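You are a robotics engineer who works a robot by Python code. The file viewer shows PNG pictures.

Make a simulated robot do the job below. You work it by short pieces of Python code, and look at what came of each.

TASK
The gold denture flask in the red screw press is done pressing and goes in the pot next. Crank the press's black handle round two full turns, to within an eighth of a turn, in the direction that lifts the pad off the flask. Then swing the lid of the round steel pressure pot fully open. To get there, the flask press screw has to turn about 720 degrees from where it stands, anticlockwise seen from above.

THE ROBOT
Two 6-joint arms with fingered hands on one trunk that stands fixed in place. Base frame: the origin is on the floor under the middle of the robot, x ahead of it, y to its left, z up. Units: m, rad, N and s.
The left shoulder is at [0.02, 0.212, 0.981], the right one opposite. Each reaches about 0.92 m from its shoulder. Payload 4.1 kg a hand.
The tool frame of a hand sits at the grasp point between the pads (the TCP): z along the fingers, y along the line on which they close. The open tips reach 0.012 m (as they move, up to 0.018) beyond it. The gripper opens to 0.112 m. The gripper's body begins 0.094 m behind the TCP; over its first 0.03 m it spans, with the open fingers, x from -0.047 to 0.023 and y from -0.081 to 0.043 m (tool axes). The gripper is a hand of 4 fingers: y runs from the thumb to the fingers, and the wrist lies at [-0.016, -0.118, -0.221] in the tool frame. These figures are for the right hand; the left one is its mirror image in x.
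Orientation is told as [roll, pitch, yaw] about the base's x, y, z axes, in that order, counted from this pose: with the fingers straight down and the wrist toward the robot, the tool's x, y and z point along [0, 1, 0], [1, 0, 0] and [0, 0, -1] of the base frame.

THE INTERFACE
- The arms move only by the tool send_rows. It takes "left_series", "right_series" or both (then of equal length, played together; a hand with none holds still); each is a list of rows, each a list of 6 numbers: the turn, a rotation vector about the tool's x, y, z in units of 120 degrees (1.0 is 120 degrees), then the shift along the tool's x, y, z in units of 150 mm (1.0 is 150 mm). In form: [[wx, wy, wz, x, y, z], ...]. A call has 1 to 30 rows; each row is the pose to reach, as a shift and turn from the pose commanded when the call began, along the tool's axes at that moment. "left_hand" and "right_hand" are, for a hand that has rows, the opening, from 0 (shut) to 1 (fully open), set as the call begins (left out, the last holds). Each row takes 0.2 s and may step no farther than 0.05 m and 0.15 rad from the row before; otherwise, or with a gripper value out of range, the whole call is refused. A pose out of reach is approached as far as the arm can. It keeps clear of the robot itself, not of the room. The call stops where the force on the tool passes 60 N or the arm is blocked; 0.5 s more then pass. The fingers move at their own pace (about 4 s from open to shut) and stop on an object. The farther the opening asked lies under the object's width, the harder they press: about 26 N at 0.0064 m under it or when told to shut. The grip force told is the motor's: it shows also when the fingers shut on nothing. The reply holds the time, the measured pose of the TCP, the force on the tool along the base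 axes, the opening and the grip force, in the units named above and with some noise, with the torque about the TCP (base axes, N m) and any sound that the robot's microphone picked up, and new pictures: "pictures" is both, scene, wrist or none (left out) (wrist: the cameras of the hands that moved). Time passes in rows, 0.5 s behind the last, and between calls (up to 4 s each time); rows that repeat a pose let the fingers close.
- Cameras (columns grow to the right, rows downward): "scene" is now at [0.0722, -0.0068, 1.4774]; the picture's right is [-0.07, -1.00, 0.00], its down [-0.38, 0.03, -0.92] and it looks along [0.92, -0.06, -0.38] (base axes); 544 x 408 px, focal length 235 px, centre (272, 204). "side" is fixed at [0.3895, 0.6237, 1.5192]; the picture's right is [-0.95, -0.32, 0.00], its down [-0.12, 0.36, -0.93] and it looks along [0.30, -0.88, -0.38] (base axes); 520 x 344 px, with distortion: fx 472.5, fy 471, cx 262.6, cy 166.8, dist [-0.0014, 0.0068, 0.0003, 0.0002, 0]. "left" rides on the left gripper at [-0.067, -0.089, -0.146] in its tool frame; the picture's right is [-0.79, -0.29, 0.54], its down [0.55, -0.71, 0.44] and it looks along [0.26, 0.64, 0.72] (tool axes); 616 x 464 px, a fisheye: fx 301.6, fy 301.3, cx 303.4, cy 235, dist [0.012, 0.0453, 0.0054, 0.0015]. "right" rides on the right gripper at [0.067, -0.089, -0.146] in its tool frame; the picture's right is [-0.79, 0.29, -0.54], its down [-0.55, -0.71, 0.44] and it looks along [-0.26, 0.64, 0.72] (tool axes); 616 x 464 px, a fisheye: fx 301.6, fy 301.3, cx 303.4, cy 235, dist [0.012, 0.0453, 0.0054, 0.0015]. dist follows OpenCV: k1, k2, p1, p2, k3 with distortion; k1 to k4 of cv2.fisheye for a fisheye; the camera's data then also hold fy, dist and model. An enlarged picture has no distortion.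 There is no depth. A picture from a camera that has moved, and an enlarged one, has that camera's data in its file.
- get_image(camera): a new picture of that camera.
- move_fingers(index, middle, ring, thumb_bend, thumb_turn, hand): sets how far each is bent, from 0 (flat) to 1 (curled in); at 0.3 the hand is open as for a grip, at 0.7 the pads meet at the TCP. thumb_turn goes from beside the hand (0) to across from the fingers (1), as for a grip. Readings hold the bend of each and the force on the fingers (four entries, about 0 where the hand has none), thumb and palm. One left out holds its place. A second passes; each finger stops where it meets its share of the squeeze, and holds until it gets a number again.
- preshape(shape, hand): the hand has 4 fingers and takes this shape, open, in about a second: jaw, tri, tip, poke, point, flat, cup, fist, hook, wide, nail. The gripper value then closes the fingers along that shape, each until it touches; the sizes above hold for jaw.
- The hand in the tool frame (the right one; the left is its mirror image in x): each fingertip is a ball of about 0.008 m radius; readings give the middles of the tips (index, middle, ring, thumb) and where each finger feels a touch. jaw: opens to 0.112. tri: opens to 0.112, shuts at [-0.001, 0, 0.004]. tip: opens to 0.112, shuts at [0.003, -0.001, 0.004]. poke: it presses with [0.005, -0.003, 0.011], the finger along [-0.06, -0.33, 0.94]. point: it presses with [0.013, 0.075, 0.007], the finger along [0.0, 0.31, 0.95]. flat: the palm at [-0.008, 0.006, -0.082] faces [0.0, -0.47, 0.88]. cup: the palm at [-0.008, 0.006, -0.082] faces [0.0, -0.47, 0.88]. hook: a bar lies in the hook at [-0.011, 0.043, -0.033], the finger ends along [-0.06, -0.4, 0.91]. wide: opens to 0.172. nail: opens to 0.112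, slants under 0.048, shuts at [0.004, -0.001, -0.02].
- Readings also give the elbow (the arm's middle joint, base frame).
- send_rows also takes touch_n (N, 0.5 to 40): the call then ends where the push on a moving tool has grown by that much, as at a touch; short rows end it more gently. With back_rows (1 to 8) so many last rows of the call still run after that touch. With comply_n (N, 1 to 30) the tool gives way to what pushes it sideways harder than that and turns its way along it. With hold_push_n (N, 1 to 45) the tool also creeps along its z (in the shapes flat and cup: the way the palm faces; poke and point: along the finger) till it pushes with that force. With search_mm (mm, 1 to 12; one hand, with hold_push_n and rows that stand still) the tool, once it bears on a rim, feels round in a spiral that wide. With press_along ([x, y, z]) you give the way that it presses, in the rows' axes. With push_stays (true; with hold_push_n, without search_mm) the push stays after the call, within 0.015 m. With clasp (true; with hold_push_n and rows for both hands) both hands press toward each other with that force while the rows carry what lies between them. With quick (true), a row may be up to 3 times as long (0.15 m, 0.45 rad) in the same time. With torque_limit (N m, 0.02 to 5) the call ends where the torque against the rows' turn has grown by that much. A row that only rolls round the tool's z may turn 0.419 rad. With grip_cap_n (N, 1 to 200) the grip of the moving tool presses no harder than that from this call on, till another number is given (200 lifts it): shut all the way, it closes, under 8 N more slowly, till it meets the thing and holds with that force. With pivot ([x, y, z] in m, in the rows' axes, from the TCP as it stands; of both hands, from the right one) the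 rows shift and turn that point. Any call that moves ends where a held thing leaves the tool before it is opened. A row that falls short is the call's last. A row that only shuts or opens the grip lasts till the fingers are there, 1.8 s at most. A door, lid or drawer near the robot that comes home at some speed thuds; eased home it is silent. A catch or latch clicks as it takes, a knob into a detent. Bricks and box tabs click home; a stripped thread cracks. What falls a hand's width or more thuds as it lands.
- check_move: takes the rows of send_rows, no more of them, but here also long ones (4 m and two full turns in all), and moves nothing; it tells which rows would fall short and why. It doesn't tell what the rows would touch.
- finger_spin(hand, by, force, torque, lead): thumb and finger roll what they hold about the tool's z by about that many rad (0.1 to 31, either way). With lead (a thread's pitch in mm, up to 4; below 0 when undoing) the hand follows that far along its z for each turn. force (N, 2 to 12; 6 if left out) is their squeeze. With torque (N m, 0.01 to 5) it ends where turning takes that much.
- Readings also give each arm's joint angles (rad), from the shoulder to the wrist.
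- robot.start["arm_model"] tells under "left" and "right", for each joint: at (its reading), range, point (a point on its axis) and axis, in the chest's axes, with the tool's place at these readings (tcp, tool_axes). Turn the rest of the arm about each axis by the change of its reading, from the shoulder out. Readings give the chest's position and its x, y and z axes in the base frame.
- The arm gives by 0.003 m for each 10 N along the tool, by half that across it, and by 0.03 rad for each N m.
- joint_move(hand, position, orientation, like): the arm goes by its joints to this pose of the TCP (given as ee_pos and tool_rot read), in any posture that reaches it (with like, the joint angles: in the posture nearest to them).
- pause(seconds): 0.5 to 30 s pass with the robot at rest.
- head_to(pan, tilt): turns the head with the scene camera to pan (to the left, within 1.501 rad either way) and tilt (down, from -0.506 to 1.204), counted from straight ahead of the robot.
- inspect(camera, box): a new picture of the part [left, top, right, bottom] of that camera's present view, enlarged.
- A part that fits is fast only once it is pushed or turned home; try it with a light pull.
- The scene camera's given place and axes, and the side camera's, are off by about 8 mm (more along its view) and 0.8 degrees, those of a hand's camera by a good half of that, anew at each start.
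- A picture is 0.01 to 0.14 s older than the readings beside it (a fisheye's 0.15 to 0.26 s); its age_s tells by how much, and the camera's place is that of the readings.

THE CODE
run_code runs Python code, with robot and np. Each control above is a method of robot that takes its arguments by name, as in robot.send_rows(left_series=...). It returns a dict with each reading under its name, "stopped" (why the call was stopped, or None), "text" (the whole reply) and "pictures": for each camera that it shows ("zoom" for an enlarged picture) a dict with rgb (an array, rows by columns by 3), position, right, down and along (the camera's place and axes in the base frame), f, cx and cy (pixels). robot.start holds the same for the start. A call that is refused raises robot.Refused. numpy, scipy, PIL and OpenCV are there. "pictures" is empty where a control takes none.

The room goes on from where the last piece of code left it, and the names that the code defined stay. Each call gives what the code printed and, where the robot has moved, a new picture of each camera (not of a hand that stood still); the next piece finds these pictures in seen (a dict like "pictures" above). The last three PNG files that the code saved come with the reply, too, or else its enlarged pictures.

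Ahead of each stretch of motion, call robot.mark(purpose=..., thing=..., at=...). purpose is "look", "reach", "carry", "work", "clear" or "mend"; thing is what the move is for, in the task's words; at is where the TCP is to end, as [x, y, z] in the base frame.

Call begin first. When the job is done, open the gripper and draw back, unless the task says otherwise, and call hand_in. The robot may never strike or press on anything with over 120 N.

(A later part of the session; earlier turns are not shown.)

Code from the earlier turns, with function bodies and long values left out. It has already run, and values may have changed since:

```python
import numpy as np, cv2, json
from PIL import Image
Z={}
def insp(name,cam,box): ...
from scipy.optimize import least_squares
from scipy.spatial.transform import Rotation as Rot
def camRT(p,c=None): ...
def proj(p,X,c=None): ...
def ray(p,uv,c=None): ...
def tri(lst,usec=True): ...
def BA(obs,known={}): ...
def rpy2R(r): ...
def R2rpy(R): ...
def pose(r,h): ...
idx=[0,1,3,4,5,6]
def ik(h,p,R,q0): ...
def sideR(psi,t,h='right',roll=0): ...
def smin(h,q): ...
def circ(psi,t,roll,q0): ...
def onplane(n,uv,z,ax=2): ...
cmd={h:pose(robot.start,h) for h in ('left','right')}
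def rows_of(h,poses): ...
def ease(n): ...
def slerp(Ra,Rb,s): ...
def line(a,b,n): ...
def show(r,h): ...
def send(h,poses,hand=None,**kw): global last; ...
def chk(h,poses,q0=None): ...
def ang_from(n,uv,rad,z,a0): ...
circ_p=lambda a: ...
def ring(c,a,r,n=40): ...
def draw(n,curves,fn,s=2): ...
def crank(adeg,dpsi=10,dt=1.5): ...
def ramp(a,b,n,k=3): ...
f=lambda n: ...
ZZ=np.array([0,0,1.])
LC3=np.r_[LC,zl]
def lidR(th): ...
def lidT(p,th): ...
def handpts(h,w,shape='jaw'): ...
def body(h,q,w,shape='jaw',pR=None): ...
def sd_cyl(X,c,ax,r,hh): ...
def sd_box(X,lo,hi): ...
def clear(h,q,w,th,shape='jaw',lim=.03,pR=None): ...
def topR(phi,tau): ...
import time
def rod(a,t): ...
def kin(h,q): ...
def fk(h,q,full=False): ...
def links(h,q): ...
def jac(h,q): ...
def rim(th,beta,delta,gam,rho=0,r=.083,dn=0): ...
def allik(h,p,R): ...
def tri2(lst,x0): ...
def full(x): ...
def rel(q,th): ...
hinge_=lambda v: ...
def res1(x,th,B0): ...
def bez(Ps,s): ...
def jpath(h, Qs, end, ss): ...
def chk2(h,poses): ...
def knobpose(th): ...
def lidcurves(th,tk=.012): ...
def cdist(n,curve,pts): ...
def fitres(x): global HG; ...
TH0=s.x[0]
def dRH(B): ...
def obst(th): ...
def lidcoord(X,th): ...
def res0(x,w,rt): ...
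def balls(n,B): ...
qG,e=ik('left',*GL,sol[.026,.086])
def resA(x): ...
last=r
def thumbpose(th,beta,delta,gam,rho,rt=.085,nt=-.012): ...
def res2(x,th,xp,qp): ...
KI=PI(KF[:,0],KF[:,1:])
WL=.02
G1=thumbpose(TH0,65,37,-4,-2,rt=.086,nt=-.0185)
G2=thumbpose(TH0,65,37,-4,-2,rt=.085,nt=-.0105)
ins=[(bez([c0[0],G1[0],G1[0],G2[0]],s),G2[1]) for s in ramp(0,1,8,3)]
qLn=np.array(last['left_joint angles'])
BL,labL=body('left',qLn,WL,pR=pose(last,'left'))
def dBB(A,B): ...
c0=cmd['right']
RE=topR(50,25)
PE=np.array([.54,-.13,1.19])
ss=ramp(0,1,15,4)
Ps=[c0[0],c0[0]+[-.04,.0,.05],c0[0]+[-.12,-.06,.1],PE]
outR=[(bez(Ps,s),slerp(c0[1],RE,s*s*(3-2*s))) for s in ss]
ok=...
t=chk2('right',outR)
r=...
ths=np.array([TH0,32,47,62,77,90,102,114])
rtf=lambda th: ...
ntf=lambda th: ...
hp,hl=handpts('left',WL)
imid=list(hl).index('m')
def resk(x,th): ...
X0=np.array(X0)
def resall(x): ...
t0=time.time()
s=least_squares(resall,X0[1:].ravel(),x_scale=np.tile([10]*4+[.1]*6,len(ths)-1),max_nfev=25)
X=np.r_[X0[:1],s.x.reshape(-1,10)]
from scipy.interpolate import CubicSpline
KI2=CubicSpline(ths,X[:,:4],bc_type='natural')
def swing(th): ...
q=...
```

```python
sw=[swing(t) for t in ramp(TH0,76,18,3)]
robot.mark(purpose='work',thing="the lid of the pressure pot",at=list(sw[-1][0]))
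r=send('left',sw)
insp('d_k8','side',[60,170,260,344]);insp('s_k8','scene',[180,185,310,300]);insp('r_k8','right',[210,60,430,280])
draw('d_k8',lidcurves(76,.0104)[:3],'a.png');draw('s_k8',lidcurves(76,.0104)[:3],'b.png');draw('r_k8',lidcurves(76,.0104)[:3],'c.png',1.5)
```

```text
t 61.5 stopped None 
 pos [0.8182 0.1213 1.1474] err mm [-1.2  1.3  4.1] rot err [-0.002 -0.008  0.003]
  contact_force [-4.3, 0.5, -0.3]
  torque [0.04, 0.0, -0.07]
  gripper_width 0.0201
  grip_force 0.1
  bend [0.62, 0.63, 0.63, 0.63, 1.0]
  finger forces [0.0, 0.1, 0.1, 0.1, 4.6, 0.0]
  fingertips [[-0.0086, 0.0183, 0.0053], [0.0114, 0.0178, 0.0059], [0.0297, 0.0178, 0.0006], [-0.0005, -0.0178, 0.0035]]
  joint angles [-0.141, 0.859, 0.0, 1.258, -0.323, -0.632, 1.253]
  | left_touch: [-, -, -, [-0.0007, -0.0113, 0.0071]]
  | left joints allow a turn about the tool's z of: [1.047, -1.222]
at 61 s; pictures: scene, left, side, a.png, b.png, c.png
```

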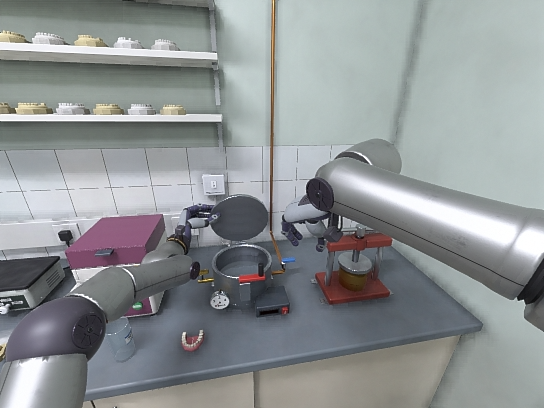

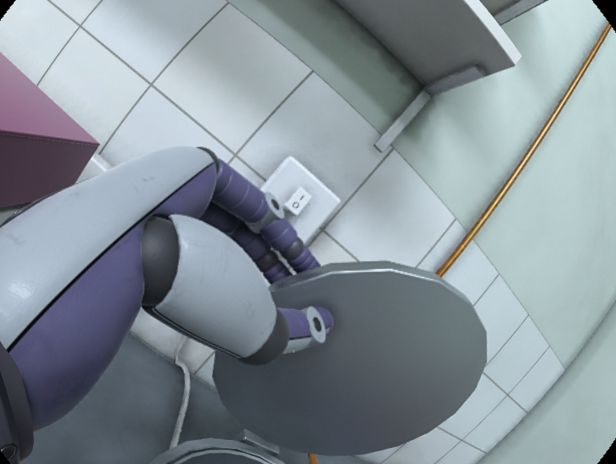

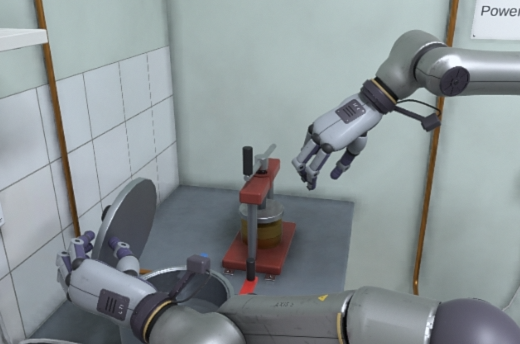

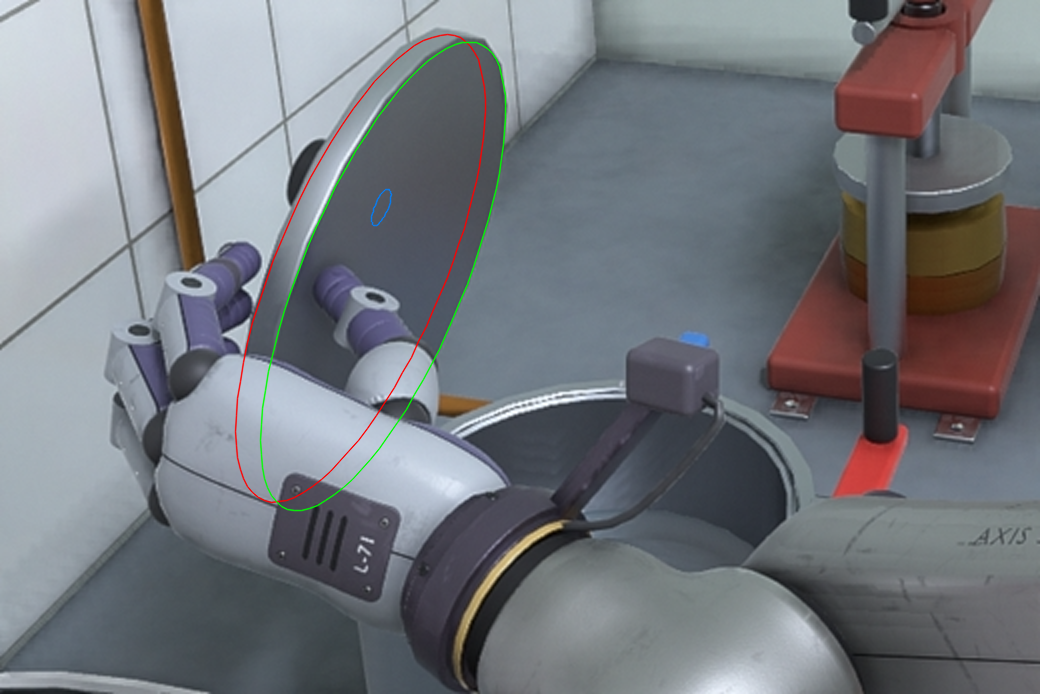

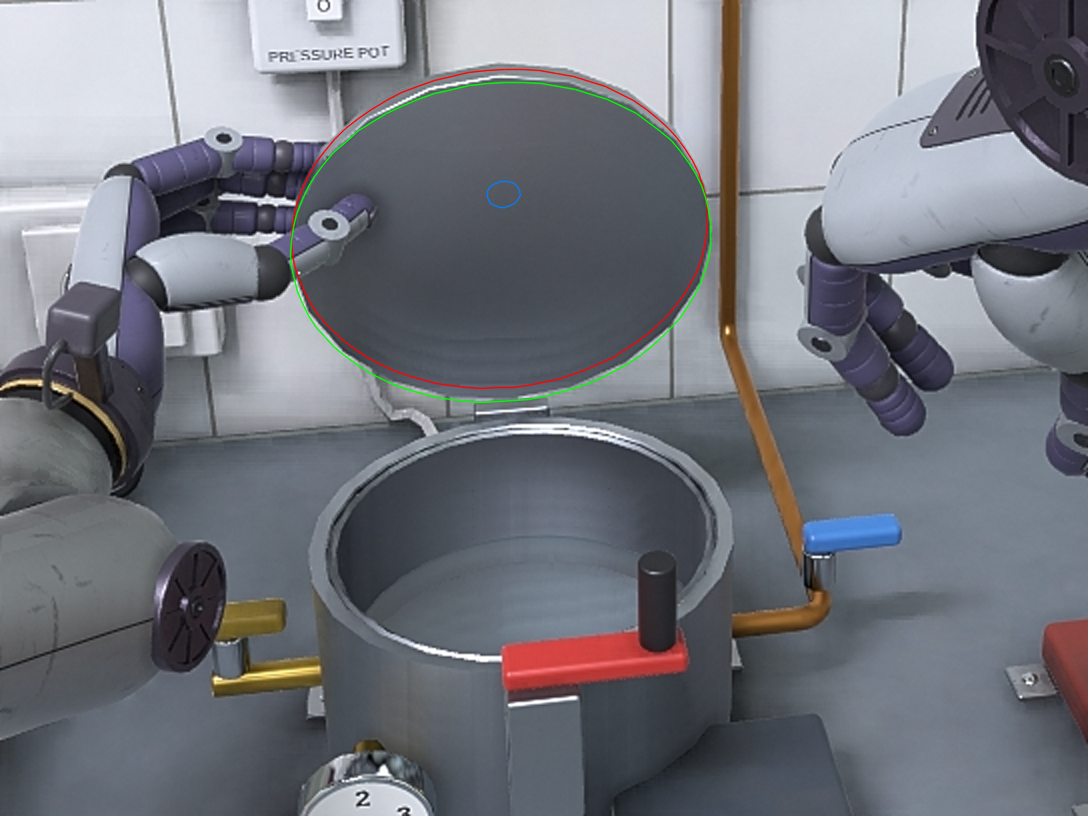

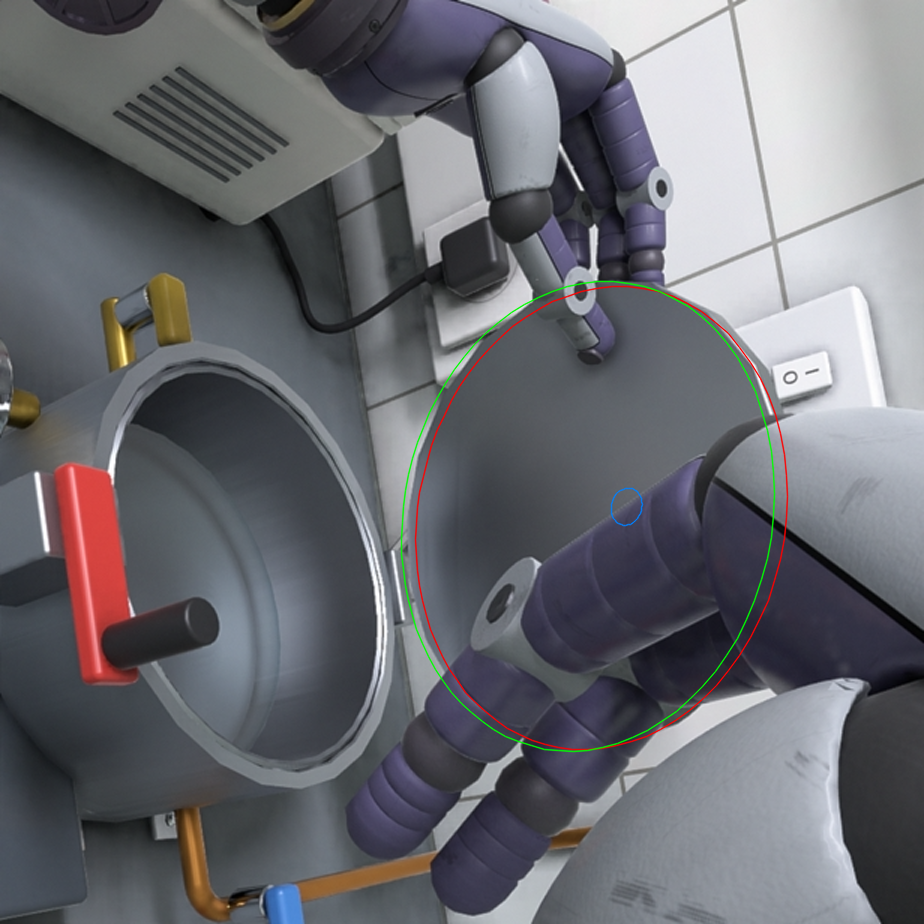

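```python
tt=np.linspace(76,114,27)[1:];sw=[swing(t) for t in tt]
t=chk2('left',sw);print(t);assert 'every row' in t
robot.mark(purpose='work',thing="the lid of the pressure pot",at=list(swing(105)[0]))
r=send('left',sw,touch_n=4)
def th_from_thumb(r):
    p,R=pose(r,'left');X=p+R@np.array(r['left_fingertips'][3]);a=np.arange(60,130,.1)
    return a[np.argmin([abs(lidcoord(X,t)[1]+.0132) for t in a])]
th=th_from_thumb(r);print('lid by thumb',th)
insp('d_k9','side',[0,170,200,344]);insp('s_k9','scene',[180,185,310,300]);insp('r_k9','right',[210,60,430,280])
draw('d_k9',lidcurves(th,.0104)[:3],'a.png');draw('s_k9',lidcurves(th,.0104)[:3],'b.png');draw('r_k9',lidcurves(th,.0104)[:3],'c.png',1.5)
```

```text
every row is in reach
t 65.7 stopped stopped in row 19 (left hand): the force on the tool changed by as much as was asked; the commanded pose now lies on the row's line, as far along as the tool got 
 pos [0.8734 0.1276 1.1368] err mm [0. 0. 0.] rot err [0. 0. 0.]
  contact_force [-3.7, -0.3, 0.8]
  torque [-0.02, -0.03, -0.03]
  gripper_width 0.02
  grip_force 0.1
  bend [0.62, 0.63, 0.63, 0.63, 1.0]
  finger forces [0.0, 0.1, 0.0, 0.0, 3.8, 0.0]
  fingertips [[-0.0086, 0.0183, 0.0053], [0.0114, 0.0178, 0.0059], [0.0297, 0.0178, 0.0006], [-0.0006, -0.0181, 0.003]]
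  joint angles [-0.162, 1.014, 0.0, 0.873, -0.241, -0.232, 1.705]
  | left_touch: [-, -, -, [0.0013, -0.0122, 0.0067]]
  | left joints allow a turn about the tool's z of: [0.873, -0.175]
  | stopped in row 19 (left hand): the force on the tool changed by as much as was asked; the commanded pose now lies on the row's line, as far along as the tool got
lid by thumb 99.60000000000056
at 66 s; pictures: scene, left, side, a.png, b.png, c.png
```

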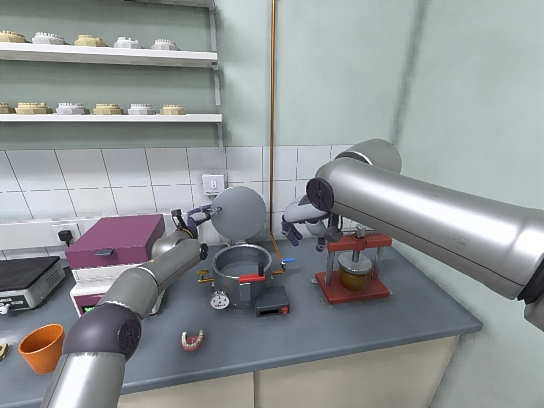

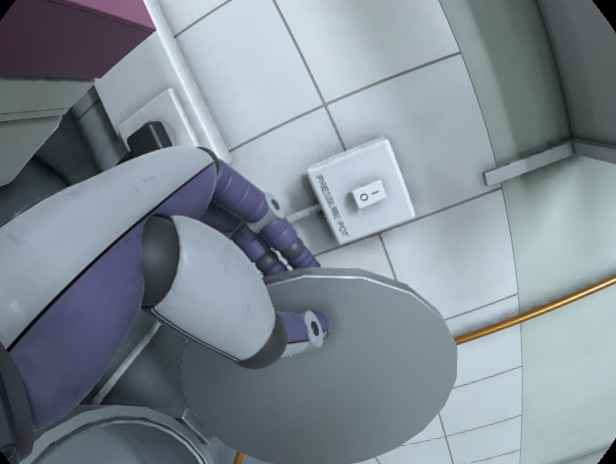

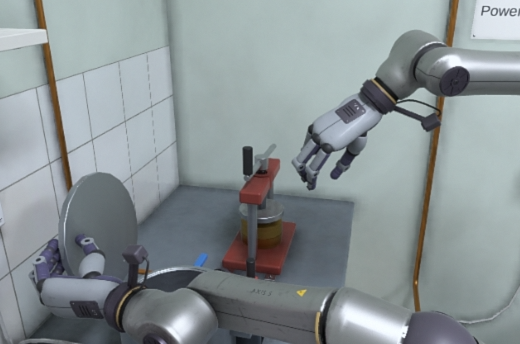

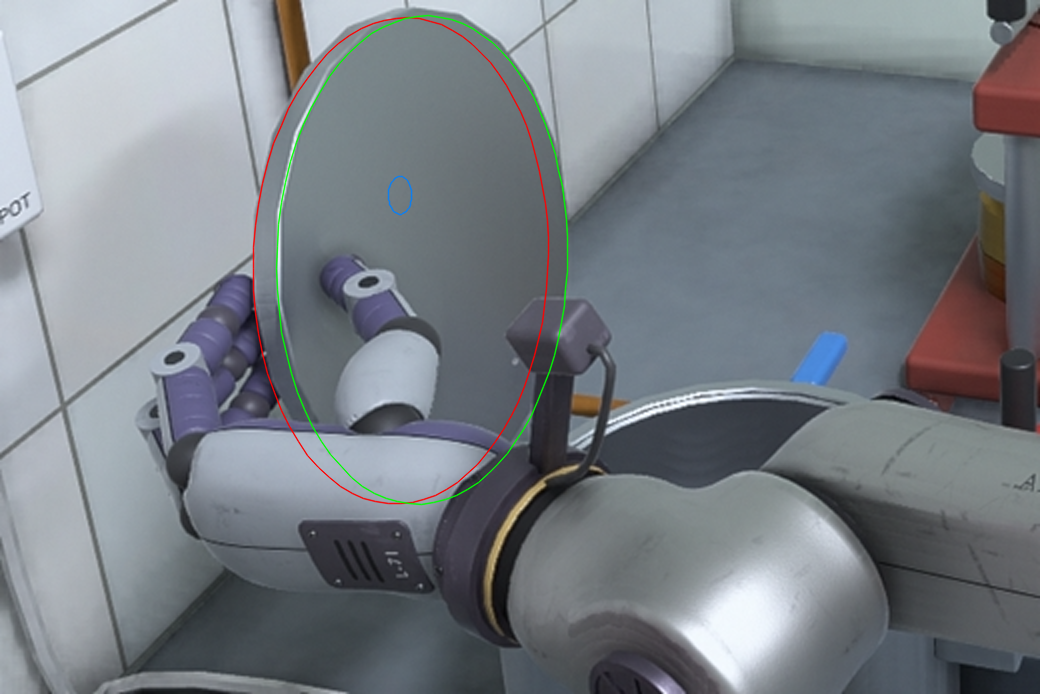

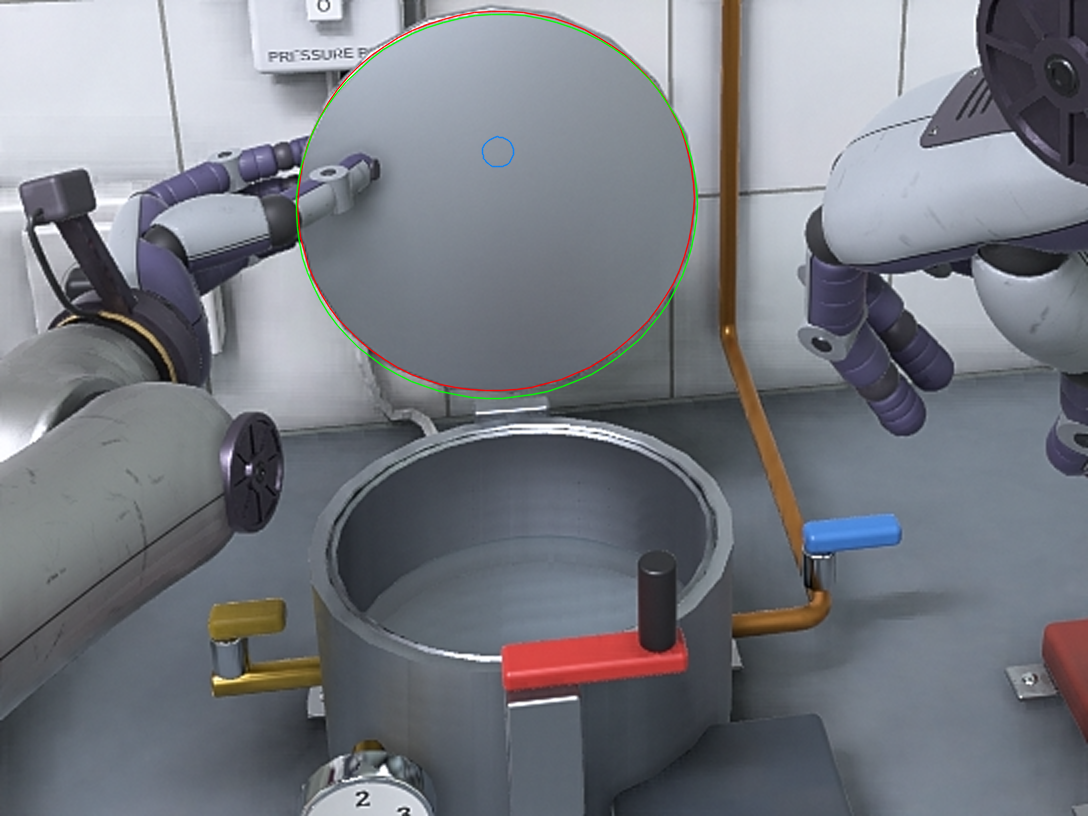

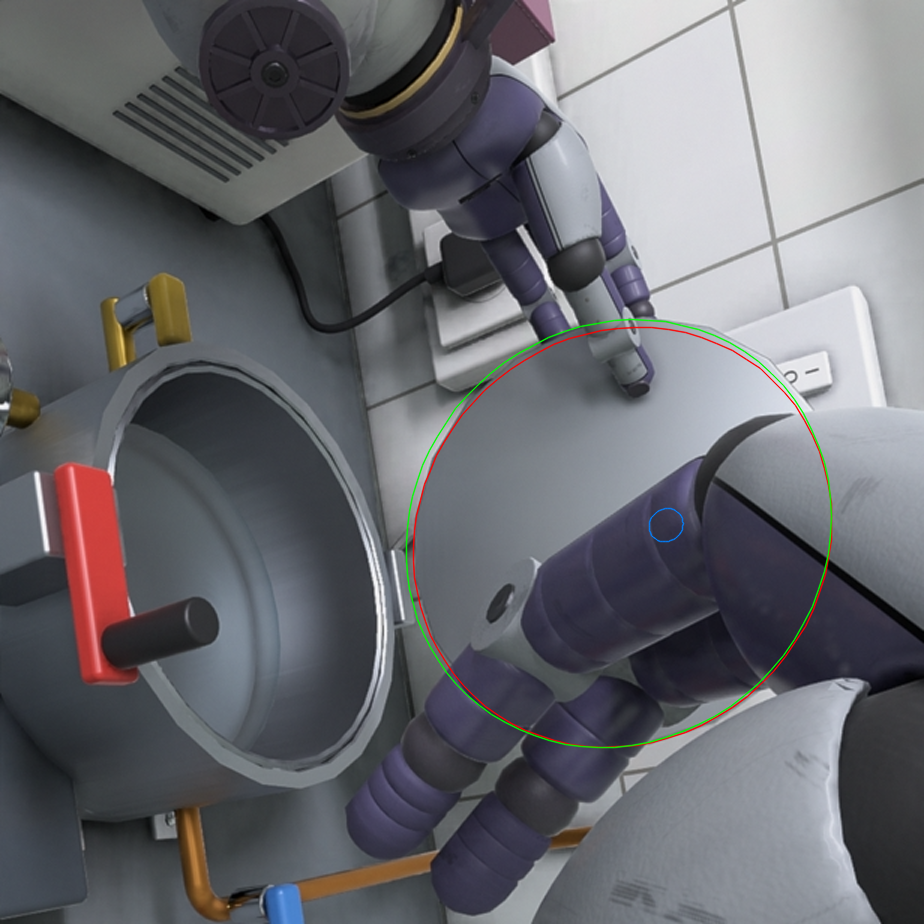

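```python
r=robot.pause(seconds=1.0);print(r['left_contact_force'],r['left_finger forces'],th_from_thumb(r))
cmd['left']=pose(r,'left');c0=cmd['left'];qLn=np.array(r['left_joint angles']);TH1=99.8
nL=lidR(TH1)@ZZ;cL=lidT(LC3-.005*ZZ,TH1);rad=c0[0]-cL;rad-=nL*(rad@nL);rad/=np.linalg.norm(rad);print(rad,nL,c0[1][:,2])
REL=swing(76)[1];PEL=np.array([.68,.17,1.22])
Ps=[c0[0],c0[0]+.04*rad-.003*nL,c0[0]+.055*rad-.005*nL,c0[0]+.05*rad-.06*nL+[0,0,.03],PEL]
ss=ramp(0,1,18,5);outL=[(bez(Ps,s),slerp(c0[1],REL,s*s*(3-2*s))) for s in ss];q=qLn
for i,(p,R) in enumerate(outL):
    w=min(.045,.02+.0052*(i+1));q,e=ik('left',p,R,q);B,lab=body('left',q,w,pR=(p,R))
    print(p,q.round(2),round(e,4),round(smin('left',q),3),clear('left',q,w,TH1,lim=.05,pR=(p,R)),round(1000*dRH(B)[0]))
print(chk2('left',outL))
```

```text
[-3.3, -0.9, 0.3] [0.0, 0.0, 0.1, 0.0, 3.1, 0.0] 99.70000000000056
[-0.0409  0.9524  0.3021] [ 0.9807  0.0962 -0.1702] [ 0.6422 -0.754   0.1379]
[0.8733 0.1297 1.1374] [-0.16  1.01  0.    0.88 -0.26 -0.23  1.72] 0.0 0.03 {'lid': 't3', 'box': 'w42'} 221
[0.8728 0.1338 1.1388] [-0.15  1.01  0.    0.88 -0.28 -0.24  1.74] 0.0 0.03 {'lid': 't5', 'box': 'w38'} 224
[0.872  0.1395 1.1408] [-0.14  1.    0.    0.9  -0.31 -0.25  1.76] 0.0 0.031 {'lid': 't8', 'box': 'w32'} 230
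[0.8706 0.1463 1.1434] [-0.13  0.99  0.    0.91 -0.35 -0.26  1.78] 0.0 0.032 {'lid': 't11', 'box': 'w25'} 236
[0.8682 0.1535 1.1468] [-0.12  0.97  0.    0.93 -0.39 -0.29  1.78] 0.0 0.035 {'lid': 't15', 'box': 'w17'} 243
[0.8646 0.1594 1.1506] [-0.11  0.96  0.    0.96 -0.41 -0.31  1.77] 0.0 0.037 {'lid': 't19', 'box': 'w11'} 249
[0.8593 0.164  1.1548] [-0.1   0.94  0.    1.   -0.43 -0.35  1.73] 0.0 0.04 {'lid': 't25', 'box': 'w7'} 253
[0.8521 0.1673 1.1598] [-0.09  0.91  0.    1.04 -0.43 -0.38  1.68] 0.0 0.044 {'lid': 'r30', 'box': 'w5'} 256
[0.8424 0.1696 1.1654] [-0.09  0.87  0.    1.1  -0.43 -0.42  1.63] 0.0 0.048 {'lid': 'r34', 'box': 'w7'} 258
[0.8301 0.171  1.1718] [-0.09  0.83  0.    1.17 -0.42 -0.47  1.56] 0.0 0.052 {'lid': 'r40', 'box': 'w8'} 258
[0.8146 0.1716 1.1789] [-0.09  0.78  0.    1.25 -0.41 -0.51  1.49] 0.0 0.057 {'lid': 'r48', 'box': 'w13'} 257
[0.7958 0.1716 1.1866] [-0.1   0.72  0.    1.35 -0.4  -0.56  1.43] 0.0 0.062 {'box': 'w24'} 257
[0.7731 0.1712 1.1948] [-0.1   0.65  0.    1.45 -0.38 -0.6   1.36] 0.0 0.066 {'box': 'p39'} 257
[0.7465 0.1706 1.2033] [-0.11  0.57  0.    1.56 -0.35 -0.64  1.3 ] 0.0 0.069 {'box': 'p49'} 258
[0.7221 0.1702 1.2101] [-0.12  0.51  0.    1.66 -0.33 -0.67  1.26] 0.0 0.071 {} 256
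[0.7019 0.17   1.2151] [-0.13  0.45  0.    1.74 -0.31 -0.69  1.23] 0.0 0.072 {} 247
[0.6875 0.17   1.2184] [-0.14  0.41  0.    1.79 -0.3  -0.71  1.22] 0.0 0.073 {} 240
[0.68 0.17 1.22] [-0.14  0.39  0.    1.81 -0.29 -0.71  1.21] 0.0 0.073 {} 238
every row is in reach
at 67 s; pictures: scene, side
```

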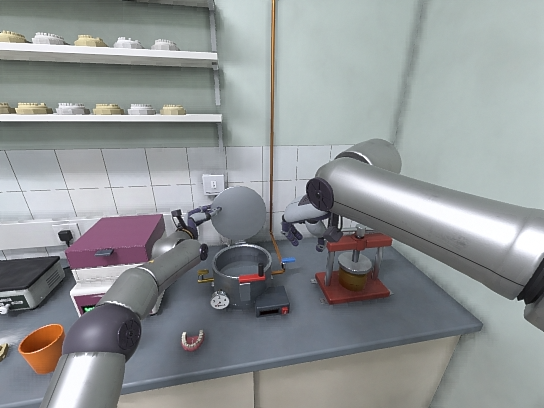

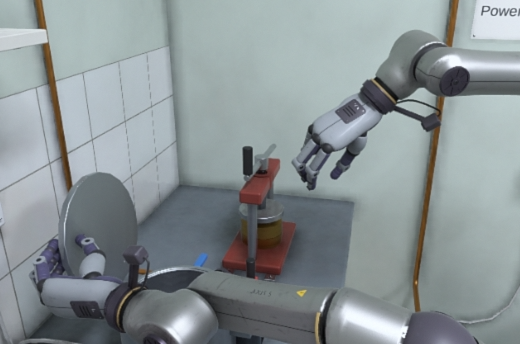

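```python
def exitpath(v1,v2,v3,PEL,yaw,pit,n=16):
    REL=Rot.from_rotvec(np.radians([0,pit,yaw])).as_matrix()@c0[1];Ps=[c0[0],c0[0]+v1,c0[0]+v2,c0[0]+v3,np.array(PEL)]
    ss=ramp(0,1,n,5);return [(bez(Ps,s),slerp(c0[1],REL,1-(1-s)**2)) for s in ss]
def evalp(outL,verbose=False):
    q=qLn;m={};sm=9;dq=0
    for i,(p,R) in enumerate(outL):
        w=min(.05,.02+.0052*(i+1));qq,e=ik('left',p,R,q);dq=max(dq,abs(qq-q).max());q=qq;c=clear('left',q,w,TH1,lim=.08,pR=(p,R));sm=min(sm,smin('left',q))
        if verbose: print(p,q.round(2),round(e,4),round(smin('left',q),3),c)
        for k,v in c.items():
            if k=='lid' and i<4: continue
            m[k]=min(m.get(k,999),int(v[1:]))
    return m,round(sm,3),round(dq,2)
for yaw,pit in ((8,0),(14,0),(14,-6),(20,-4)):
    o=exitpath([.004,.035,.03],[.004,.045,.05],[-.06,.04,.08],[.68,.17,1.24],yaw,pit);print(yaw,pit,evalp(o),chk2('left',o))
outL=exitpath([.004,.035,.03],[.004,.045,.05],[-.06,.04,.08],[.68,.17,1.24],14,-3);evalp(outL,True)
```

```text
8 0 ({'knob': 60, 'box': 35, 'lid': 13}, np.float64(0.0), np.float64(1.1)) every row is in reach
14 0 ({'knob': 60, 'box': 41, 'lid': 12}, np.float64(0.0), np.float64(1.43)) left hand would fall short: row 5, 6, 7, 8 (row 5: the arm can't take that pose from this posture; short by 0.007 m and 0.017 rad; another posture of the arm reaches the last pose)
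14 -6 ({'knob': 60, 'box': 40, 'lid': 12}, np.float64(0.018), np.float64(0.16)) every row is in reach
20 -4 ({'knob': 60, 'box': 44, 'lid': 11}, np.float64(0.003), np.float64(0.47)) every row is in reach
[0.8739 0.1299 1.1387] [-0.16  1.01  0.    0.86 -0.22 -0.22  1.68] 0.0 0.029 {'lid': 't2', 'knob': 't60', 'box': 'w43'}
[0.8743 0.1342 1.1426] [-0.16  1.01  0.    0.85 -0.15 -0.21  1.62] 0.0 0.027 {'lid': 't4', 'knob': 't64', 'box': 'w42'}
[0.8747 0.1401 1.1482] [-0.17  1.01  0.    0.82 -0.05 -0.19  1.52] 0.0 0.023 {'lid': 't6', 'knob': 't68', 'box': 'w41'}
[0.8745 0.147  1.1554] [-0.17  1.    0.    0.78  0.12 -0.16  1.35] 0.0 0.016 {'lid': 't8', 'knob': 't75', 'box': 'w41'}
[0.8726 0.1539 1.1641] [-0.17  0.99  0.    0.72  0.41 -0.11  1.06] 0.0 0.006 {'lid': 't12', 'box': 'w42'}
[0.868  0.1592 1.1725] [-0.16  0.96  0.    0.69  0.75 -0.09  0.72] 0.0 0.002 {'lid': 't20', 'box': 'w46'}
[0.8604 0.1632 1.181 ] [-0.17  0.92  0.    0.76  0.71 -0.14  0.76] 0.0 0.008 {'lid': 'r28', 'box': 'p48'}
[0.849  0.1659 1.1894] [-0.19  0.87  0.    0.86  0.66 -0.21  0.81] 0.0 0.015 {'lid': 'r33', 'box': 'p49'}
[0.8334 0.1676 1.1979] [-0.2   0.81  0.    0.97  0.62 -0.28  0.85] 0.0 0.022 {'lid': 'r40', 'box': 'p52'}
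[0.8132 0.1686 1.2065] [-0.22  0.74  0.    1.09  0.6  -0.35  0.89] 0.0 0.03 {'lid': 'r53', 'box': 'p56'}
[0.7881 0.169  1.2151] [-0.24  0.66  0.    1.23  0.58 -0.42  0.91] 0.0 0.037 {'lid': 'r73', 'box': 'p61'}
[0.7576 0.1692 1.2236] [-0.27  0.57  0.    1.37  0.57 -0.48  0.93] 0.0 0.044 {'box': 'p67'}
[0.7293 0.1694 1.2303] [-0.29  0.5   0.    1.49  0.58 -0.53  0.94] 0.0 0.048 {'box': 'p72'}
[0.7057 0.1696 1.2352] [-0.31  0.44  0.    1.58  0.58 -0.57  0.94] 0.0 0.051 {}
[0.6888 0.1699 1.2384] [-0.32  0.39  0.    1.64  0.59 -0.59  0.94] 0.0 0.052 {}
[0.68 0.17 1.24] [-0.33  0.37  0.    1.68  0.59 -0.6   0.94] 0.0 0.053 {}
at 67 s; pictures: scene, side
```

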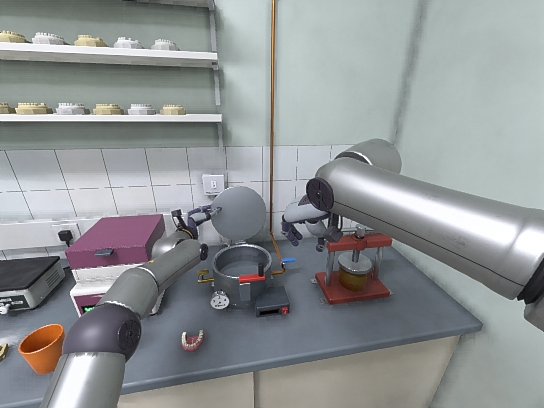

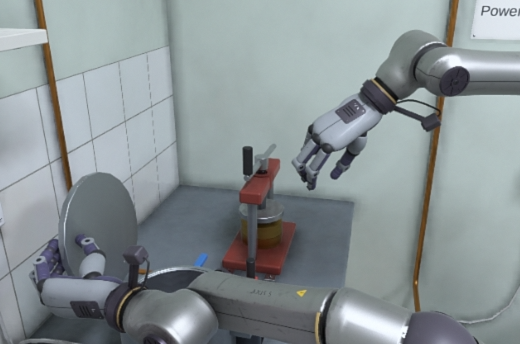

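```python
def evalp(outL,verbose=False,wmax=.08):
    q=qLn;m={};sm=9;dq=0
    for i,(p,R) in enumerate(outL):
        w=min(wmax,.02+.0058*(i+2));qq,e=ik('left',p,R,q);dq=max(dq,abs(qq-q).max());q=qq;c=clear('left',q,w,TH1,lim=.08,pR=(p,R));sm=min(sm,smin('left',q))
        if verbose: print(p,q.round(2),round(e,4),round(smin('left',q),3),c,round(1000*dRH(body('left',q,w)[0])[0]))
        for k,v in c.items():
            if k=='lid' and i<4: continue
            m[k]=min(m.get(k,999),int(v[1:]))
    return m,sm,dq
outL=exitpath([.003,.035,.035],[.002,.045,.06],[-.06,.04,.09],[.66,.19,1.25],11,-9);m,sm,dq=evalp(outL,True);t=chk2('left',outL);print(m,sm,dq,t)
assert m['box']>=30 and m['lid']>=10 and sm>.024 and 'every row' in t
robot.mark(purpose='clear',thing="the lid of the pressure pot",at=list(outL[-1][0]))
r=send('left',outL,hand=.72)
insp('d_kA','side',[0,150,230,344]);insp('s_kA','scene',[180,180,320,325]);insp('d_pA','side',[200,130,320,290])
draw('d_kA',lidcurves(99.6,.0104)[:2],'a.png');Image.fromarray(np.hstack([Z['s_pot']['rgb'],Z['s_kA']['rgb']])).save('b.png');Image.fromarray(np.hstack([Z['d_press']['rgb'],Z['d_pA']['rgb']])).save('c.png')
```

```text
[0.8738 0.1299 1.139 ] [-0.16  1.01  0.    0.87 -0.23 -0.23  1.69] 0.0 0.029 {'lid': 't5', 'knob': 't61', 'box': 'w43'} 219
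[0.8741 0.1342 1.1436] [-0.16  1.01  0.    0.85 -0.19 -0.23  1.66] 0.0 0.029 {'lid': 't7', 'knob': 't64', 'box': 'w41'} 219
[0.8743 0.1401 1.1502] [-0.16  1.01  0.    0.84 -0.14 -0.23  1.6 ] 0.0 0.029 {'lid': 't10', 'knob': 't69', 'box': 'w39'} 219
[0.8739 0.147  1.1586] [-0.16  1.    0.    0.83 -0.07 -0.23  1.53] 0.0 0.028 {'lid': 't13', 'knob': 't76', 'box': 'w37'} 218
[0.8716 0.154  1.1688] [-0.17  0.98  0.    0.82  0.02 -0.24  1.44] 0.0 0.028 {'lid': 't18', 'box': 'w37'} 217
[0.8668 0.1595 1.1786] [-0.17  0.96  0.    0.84  0.09 -0.26  1.37] 0.0 0.029 {'lid': 't27', 'box': 'w38'} 215
[0.8587 0.1638 1.1882] [-0.17  0.92  0.    0.89  0.14 -0.3   1.31] 0.0 0.032 {'lid': 'r37', 'box': 'w42'} 212
[0.8468 0.1671 1.1975] [-0.18  0.87  0.    0.97  0.18 -0.35  1.28] 0.0 0.037 {'lid': 'r44', 'box': 'w46'} 209
[0.8302 0.1699 1.2068] [-0.19  0.81  0.    1.08  0.2  -0.41  1.25] 0.0 0.044 {'lid': 'r52', 'box': 'p50'} 205
[0.8086 0.1725 1.2159] [-0.2   0.74  0.    1.2   0.22 -0.47  1.24] 0.0 0.05 {'lid': 'r64', 'box': 'p53'} 202
[0.7813 0.1754 1.2248] [-0.22  0.65  0.    1.34  0.23 -0.54  1.23] 0.0 0.056 {'box': 'p57'} 202
[0.7477 0.1789 1.2335] [-0.23  0.56  0.    1.49  0.24 -0.61  1.23] 0.0 0.062 {'box': 'p61'} 204
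[0.7161 0.1825 1.2403] [-0.25  0.47  0.    1.62  0.26 -0.66  1.22] 0.0 0.065 {'box': 'p66'} 209
[0.6894 0.1859 1.2452] [-0.26  0.4   0.    1.72  0.27 -0.69  1.22] 0.0 0.066 {'box': 'p77'} 217
[0.6701 0.1886 1.2484] [-0.27  0.35  0.    1.79  0.27 -0.71  1.21] 0.0 0.067 {} 224
[0.66 0.19 1.25] [-0.27  0.32  0.    1.82  0.28 -0.72  1.21] 0.0 0.067 {} 229
{'knob': 61, 'box': 37, 'lid': 18} 0.027842863571516052 0.15245554312874776 every row is in reach
t 70.4 stopped None 
 pos [0.661  0.1897 1.2483] err mm [ 1.  -0.3 -1.7] rot err [0.002 0.001 0.004]
  contact_force [0.5, -0.5, -0.5]
  torque [0.0, 0.01, -0.01]
  gripper_width 0.08
  grip_force 0.0
  bend [0.41, 0.41, 0.41, 0.42, 0.99]
  finger forces [0.1, 0.0, 0.0, 0.0, 0.0, 0.1]
  fingertips [[-0.01, 0.048, 0.005], [0.0109, 0.0476, 0.0056], [0.0327, 0.0484, 0.0015], [0.0009, -0.0489, 0.0032]]
  joint angles [-0.276, 0.328, 0.0, 1.824, 0.284, -0.723, 1.201]
  | left joints allow a turn about the tool's z of: [5.061, -0.349]
at 70 s; pictures: scene, left, side, a.png, b.png, c.png
```

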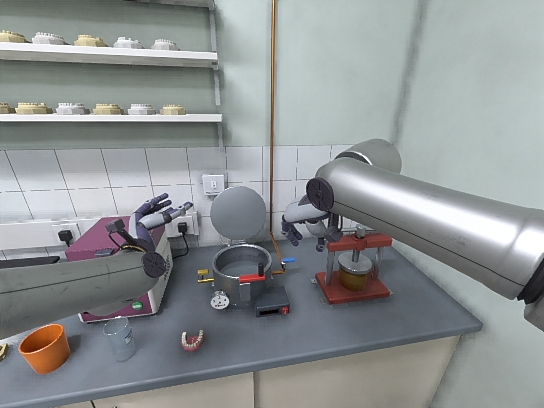

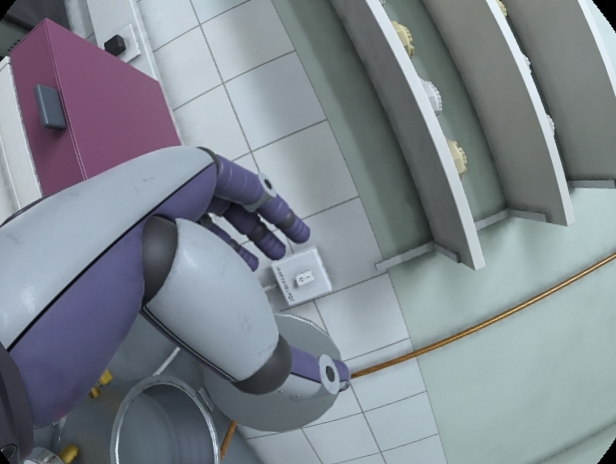

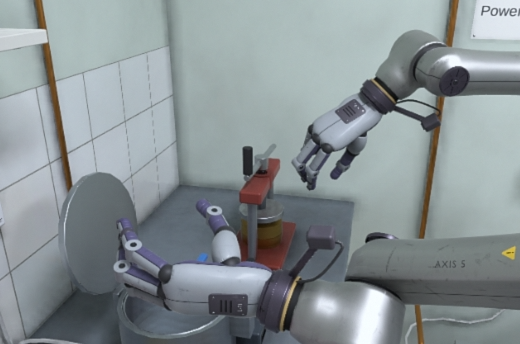

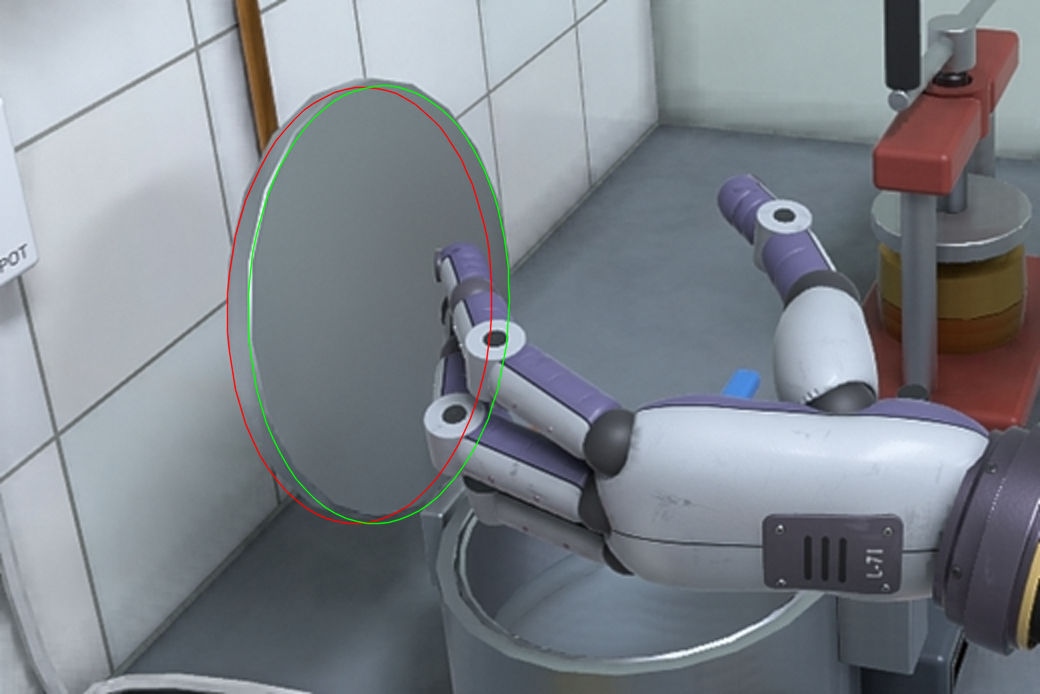

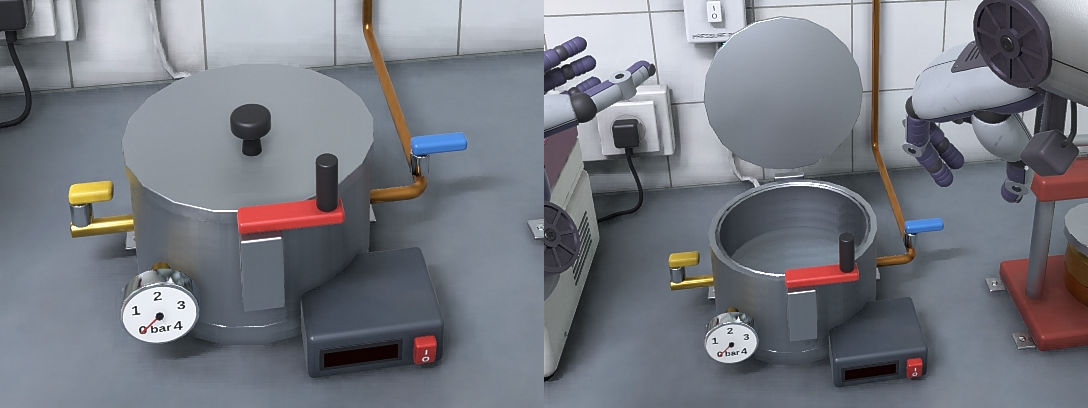

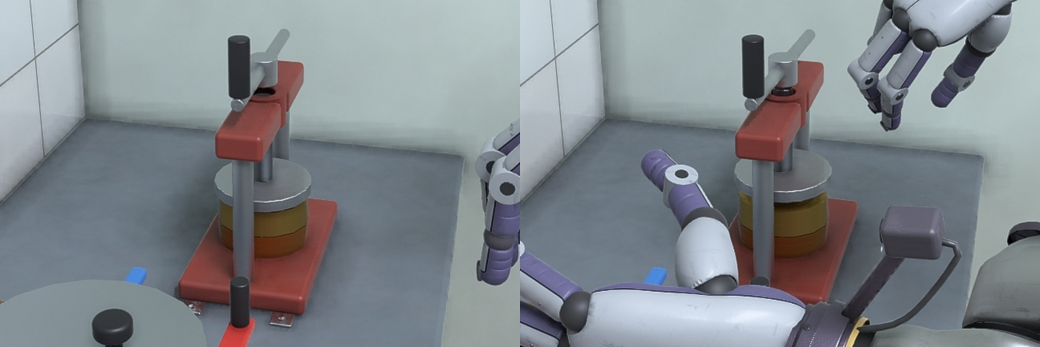

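Request:
hand_in()

```text
Handed in.
```

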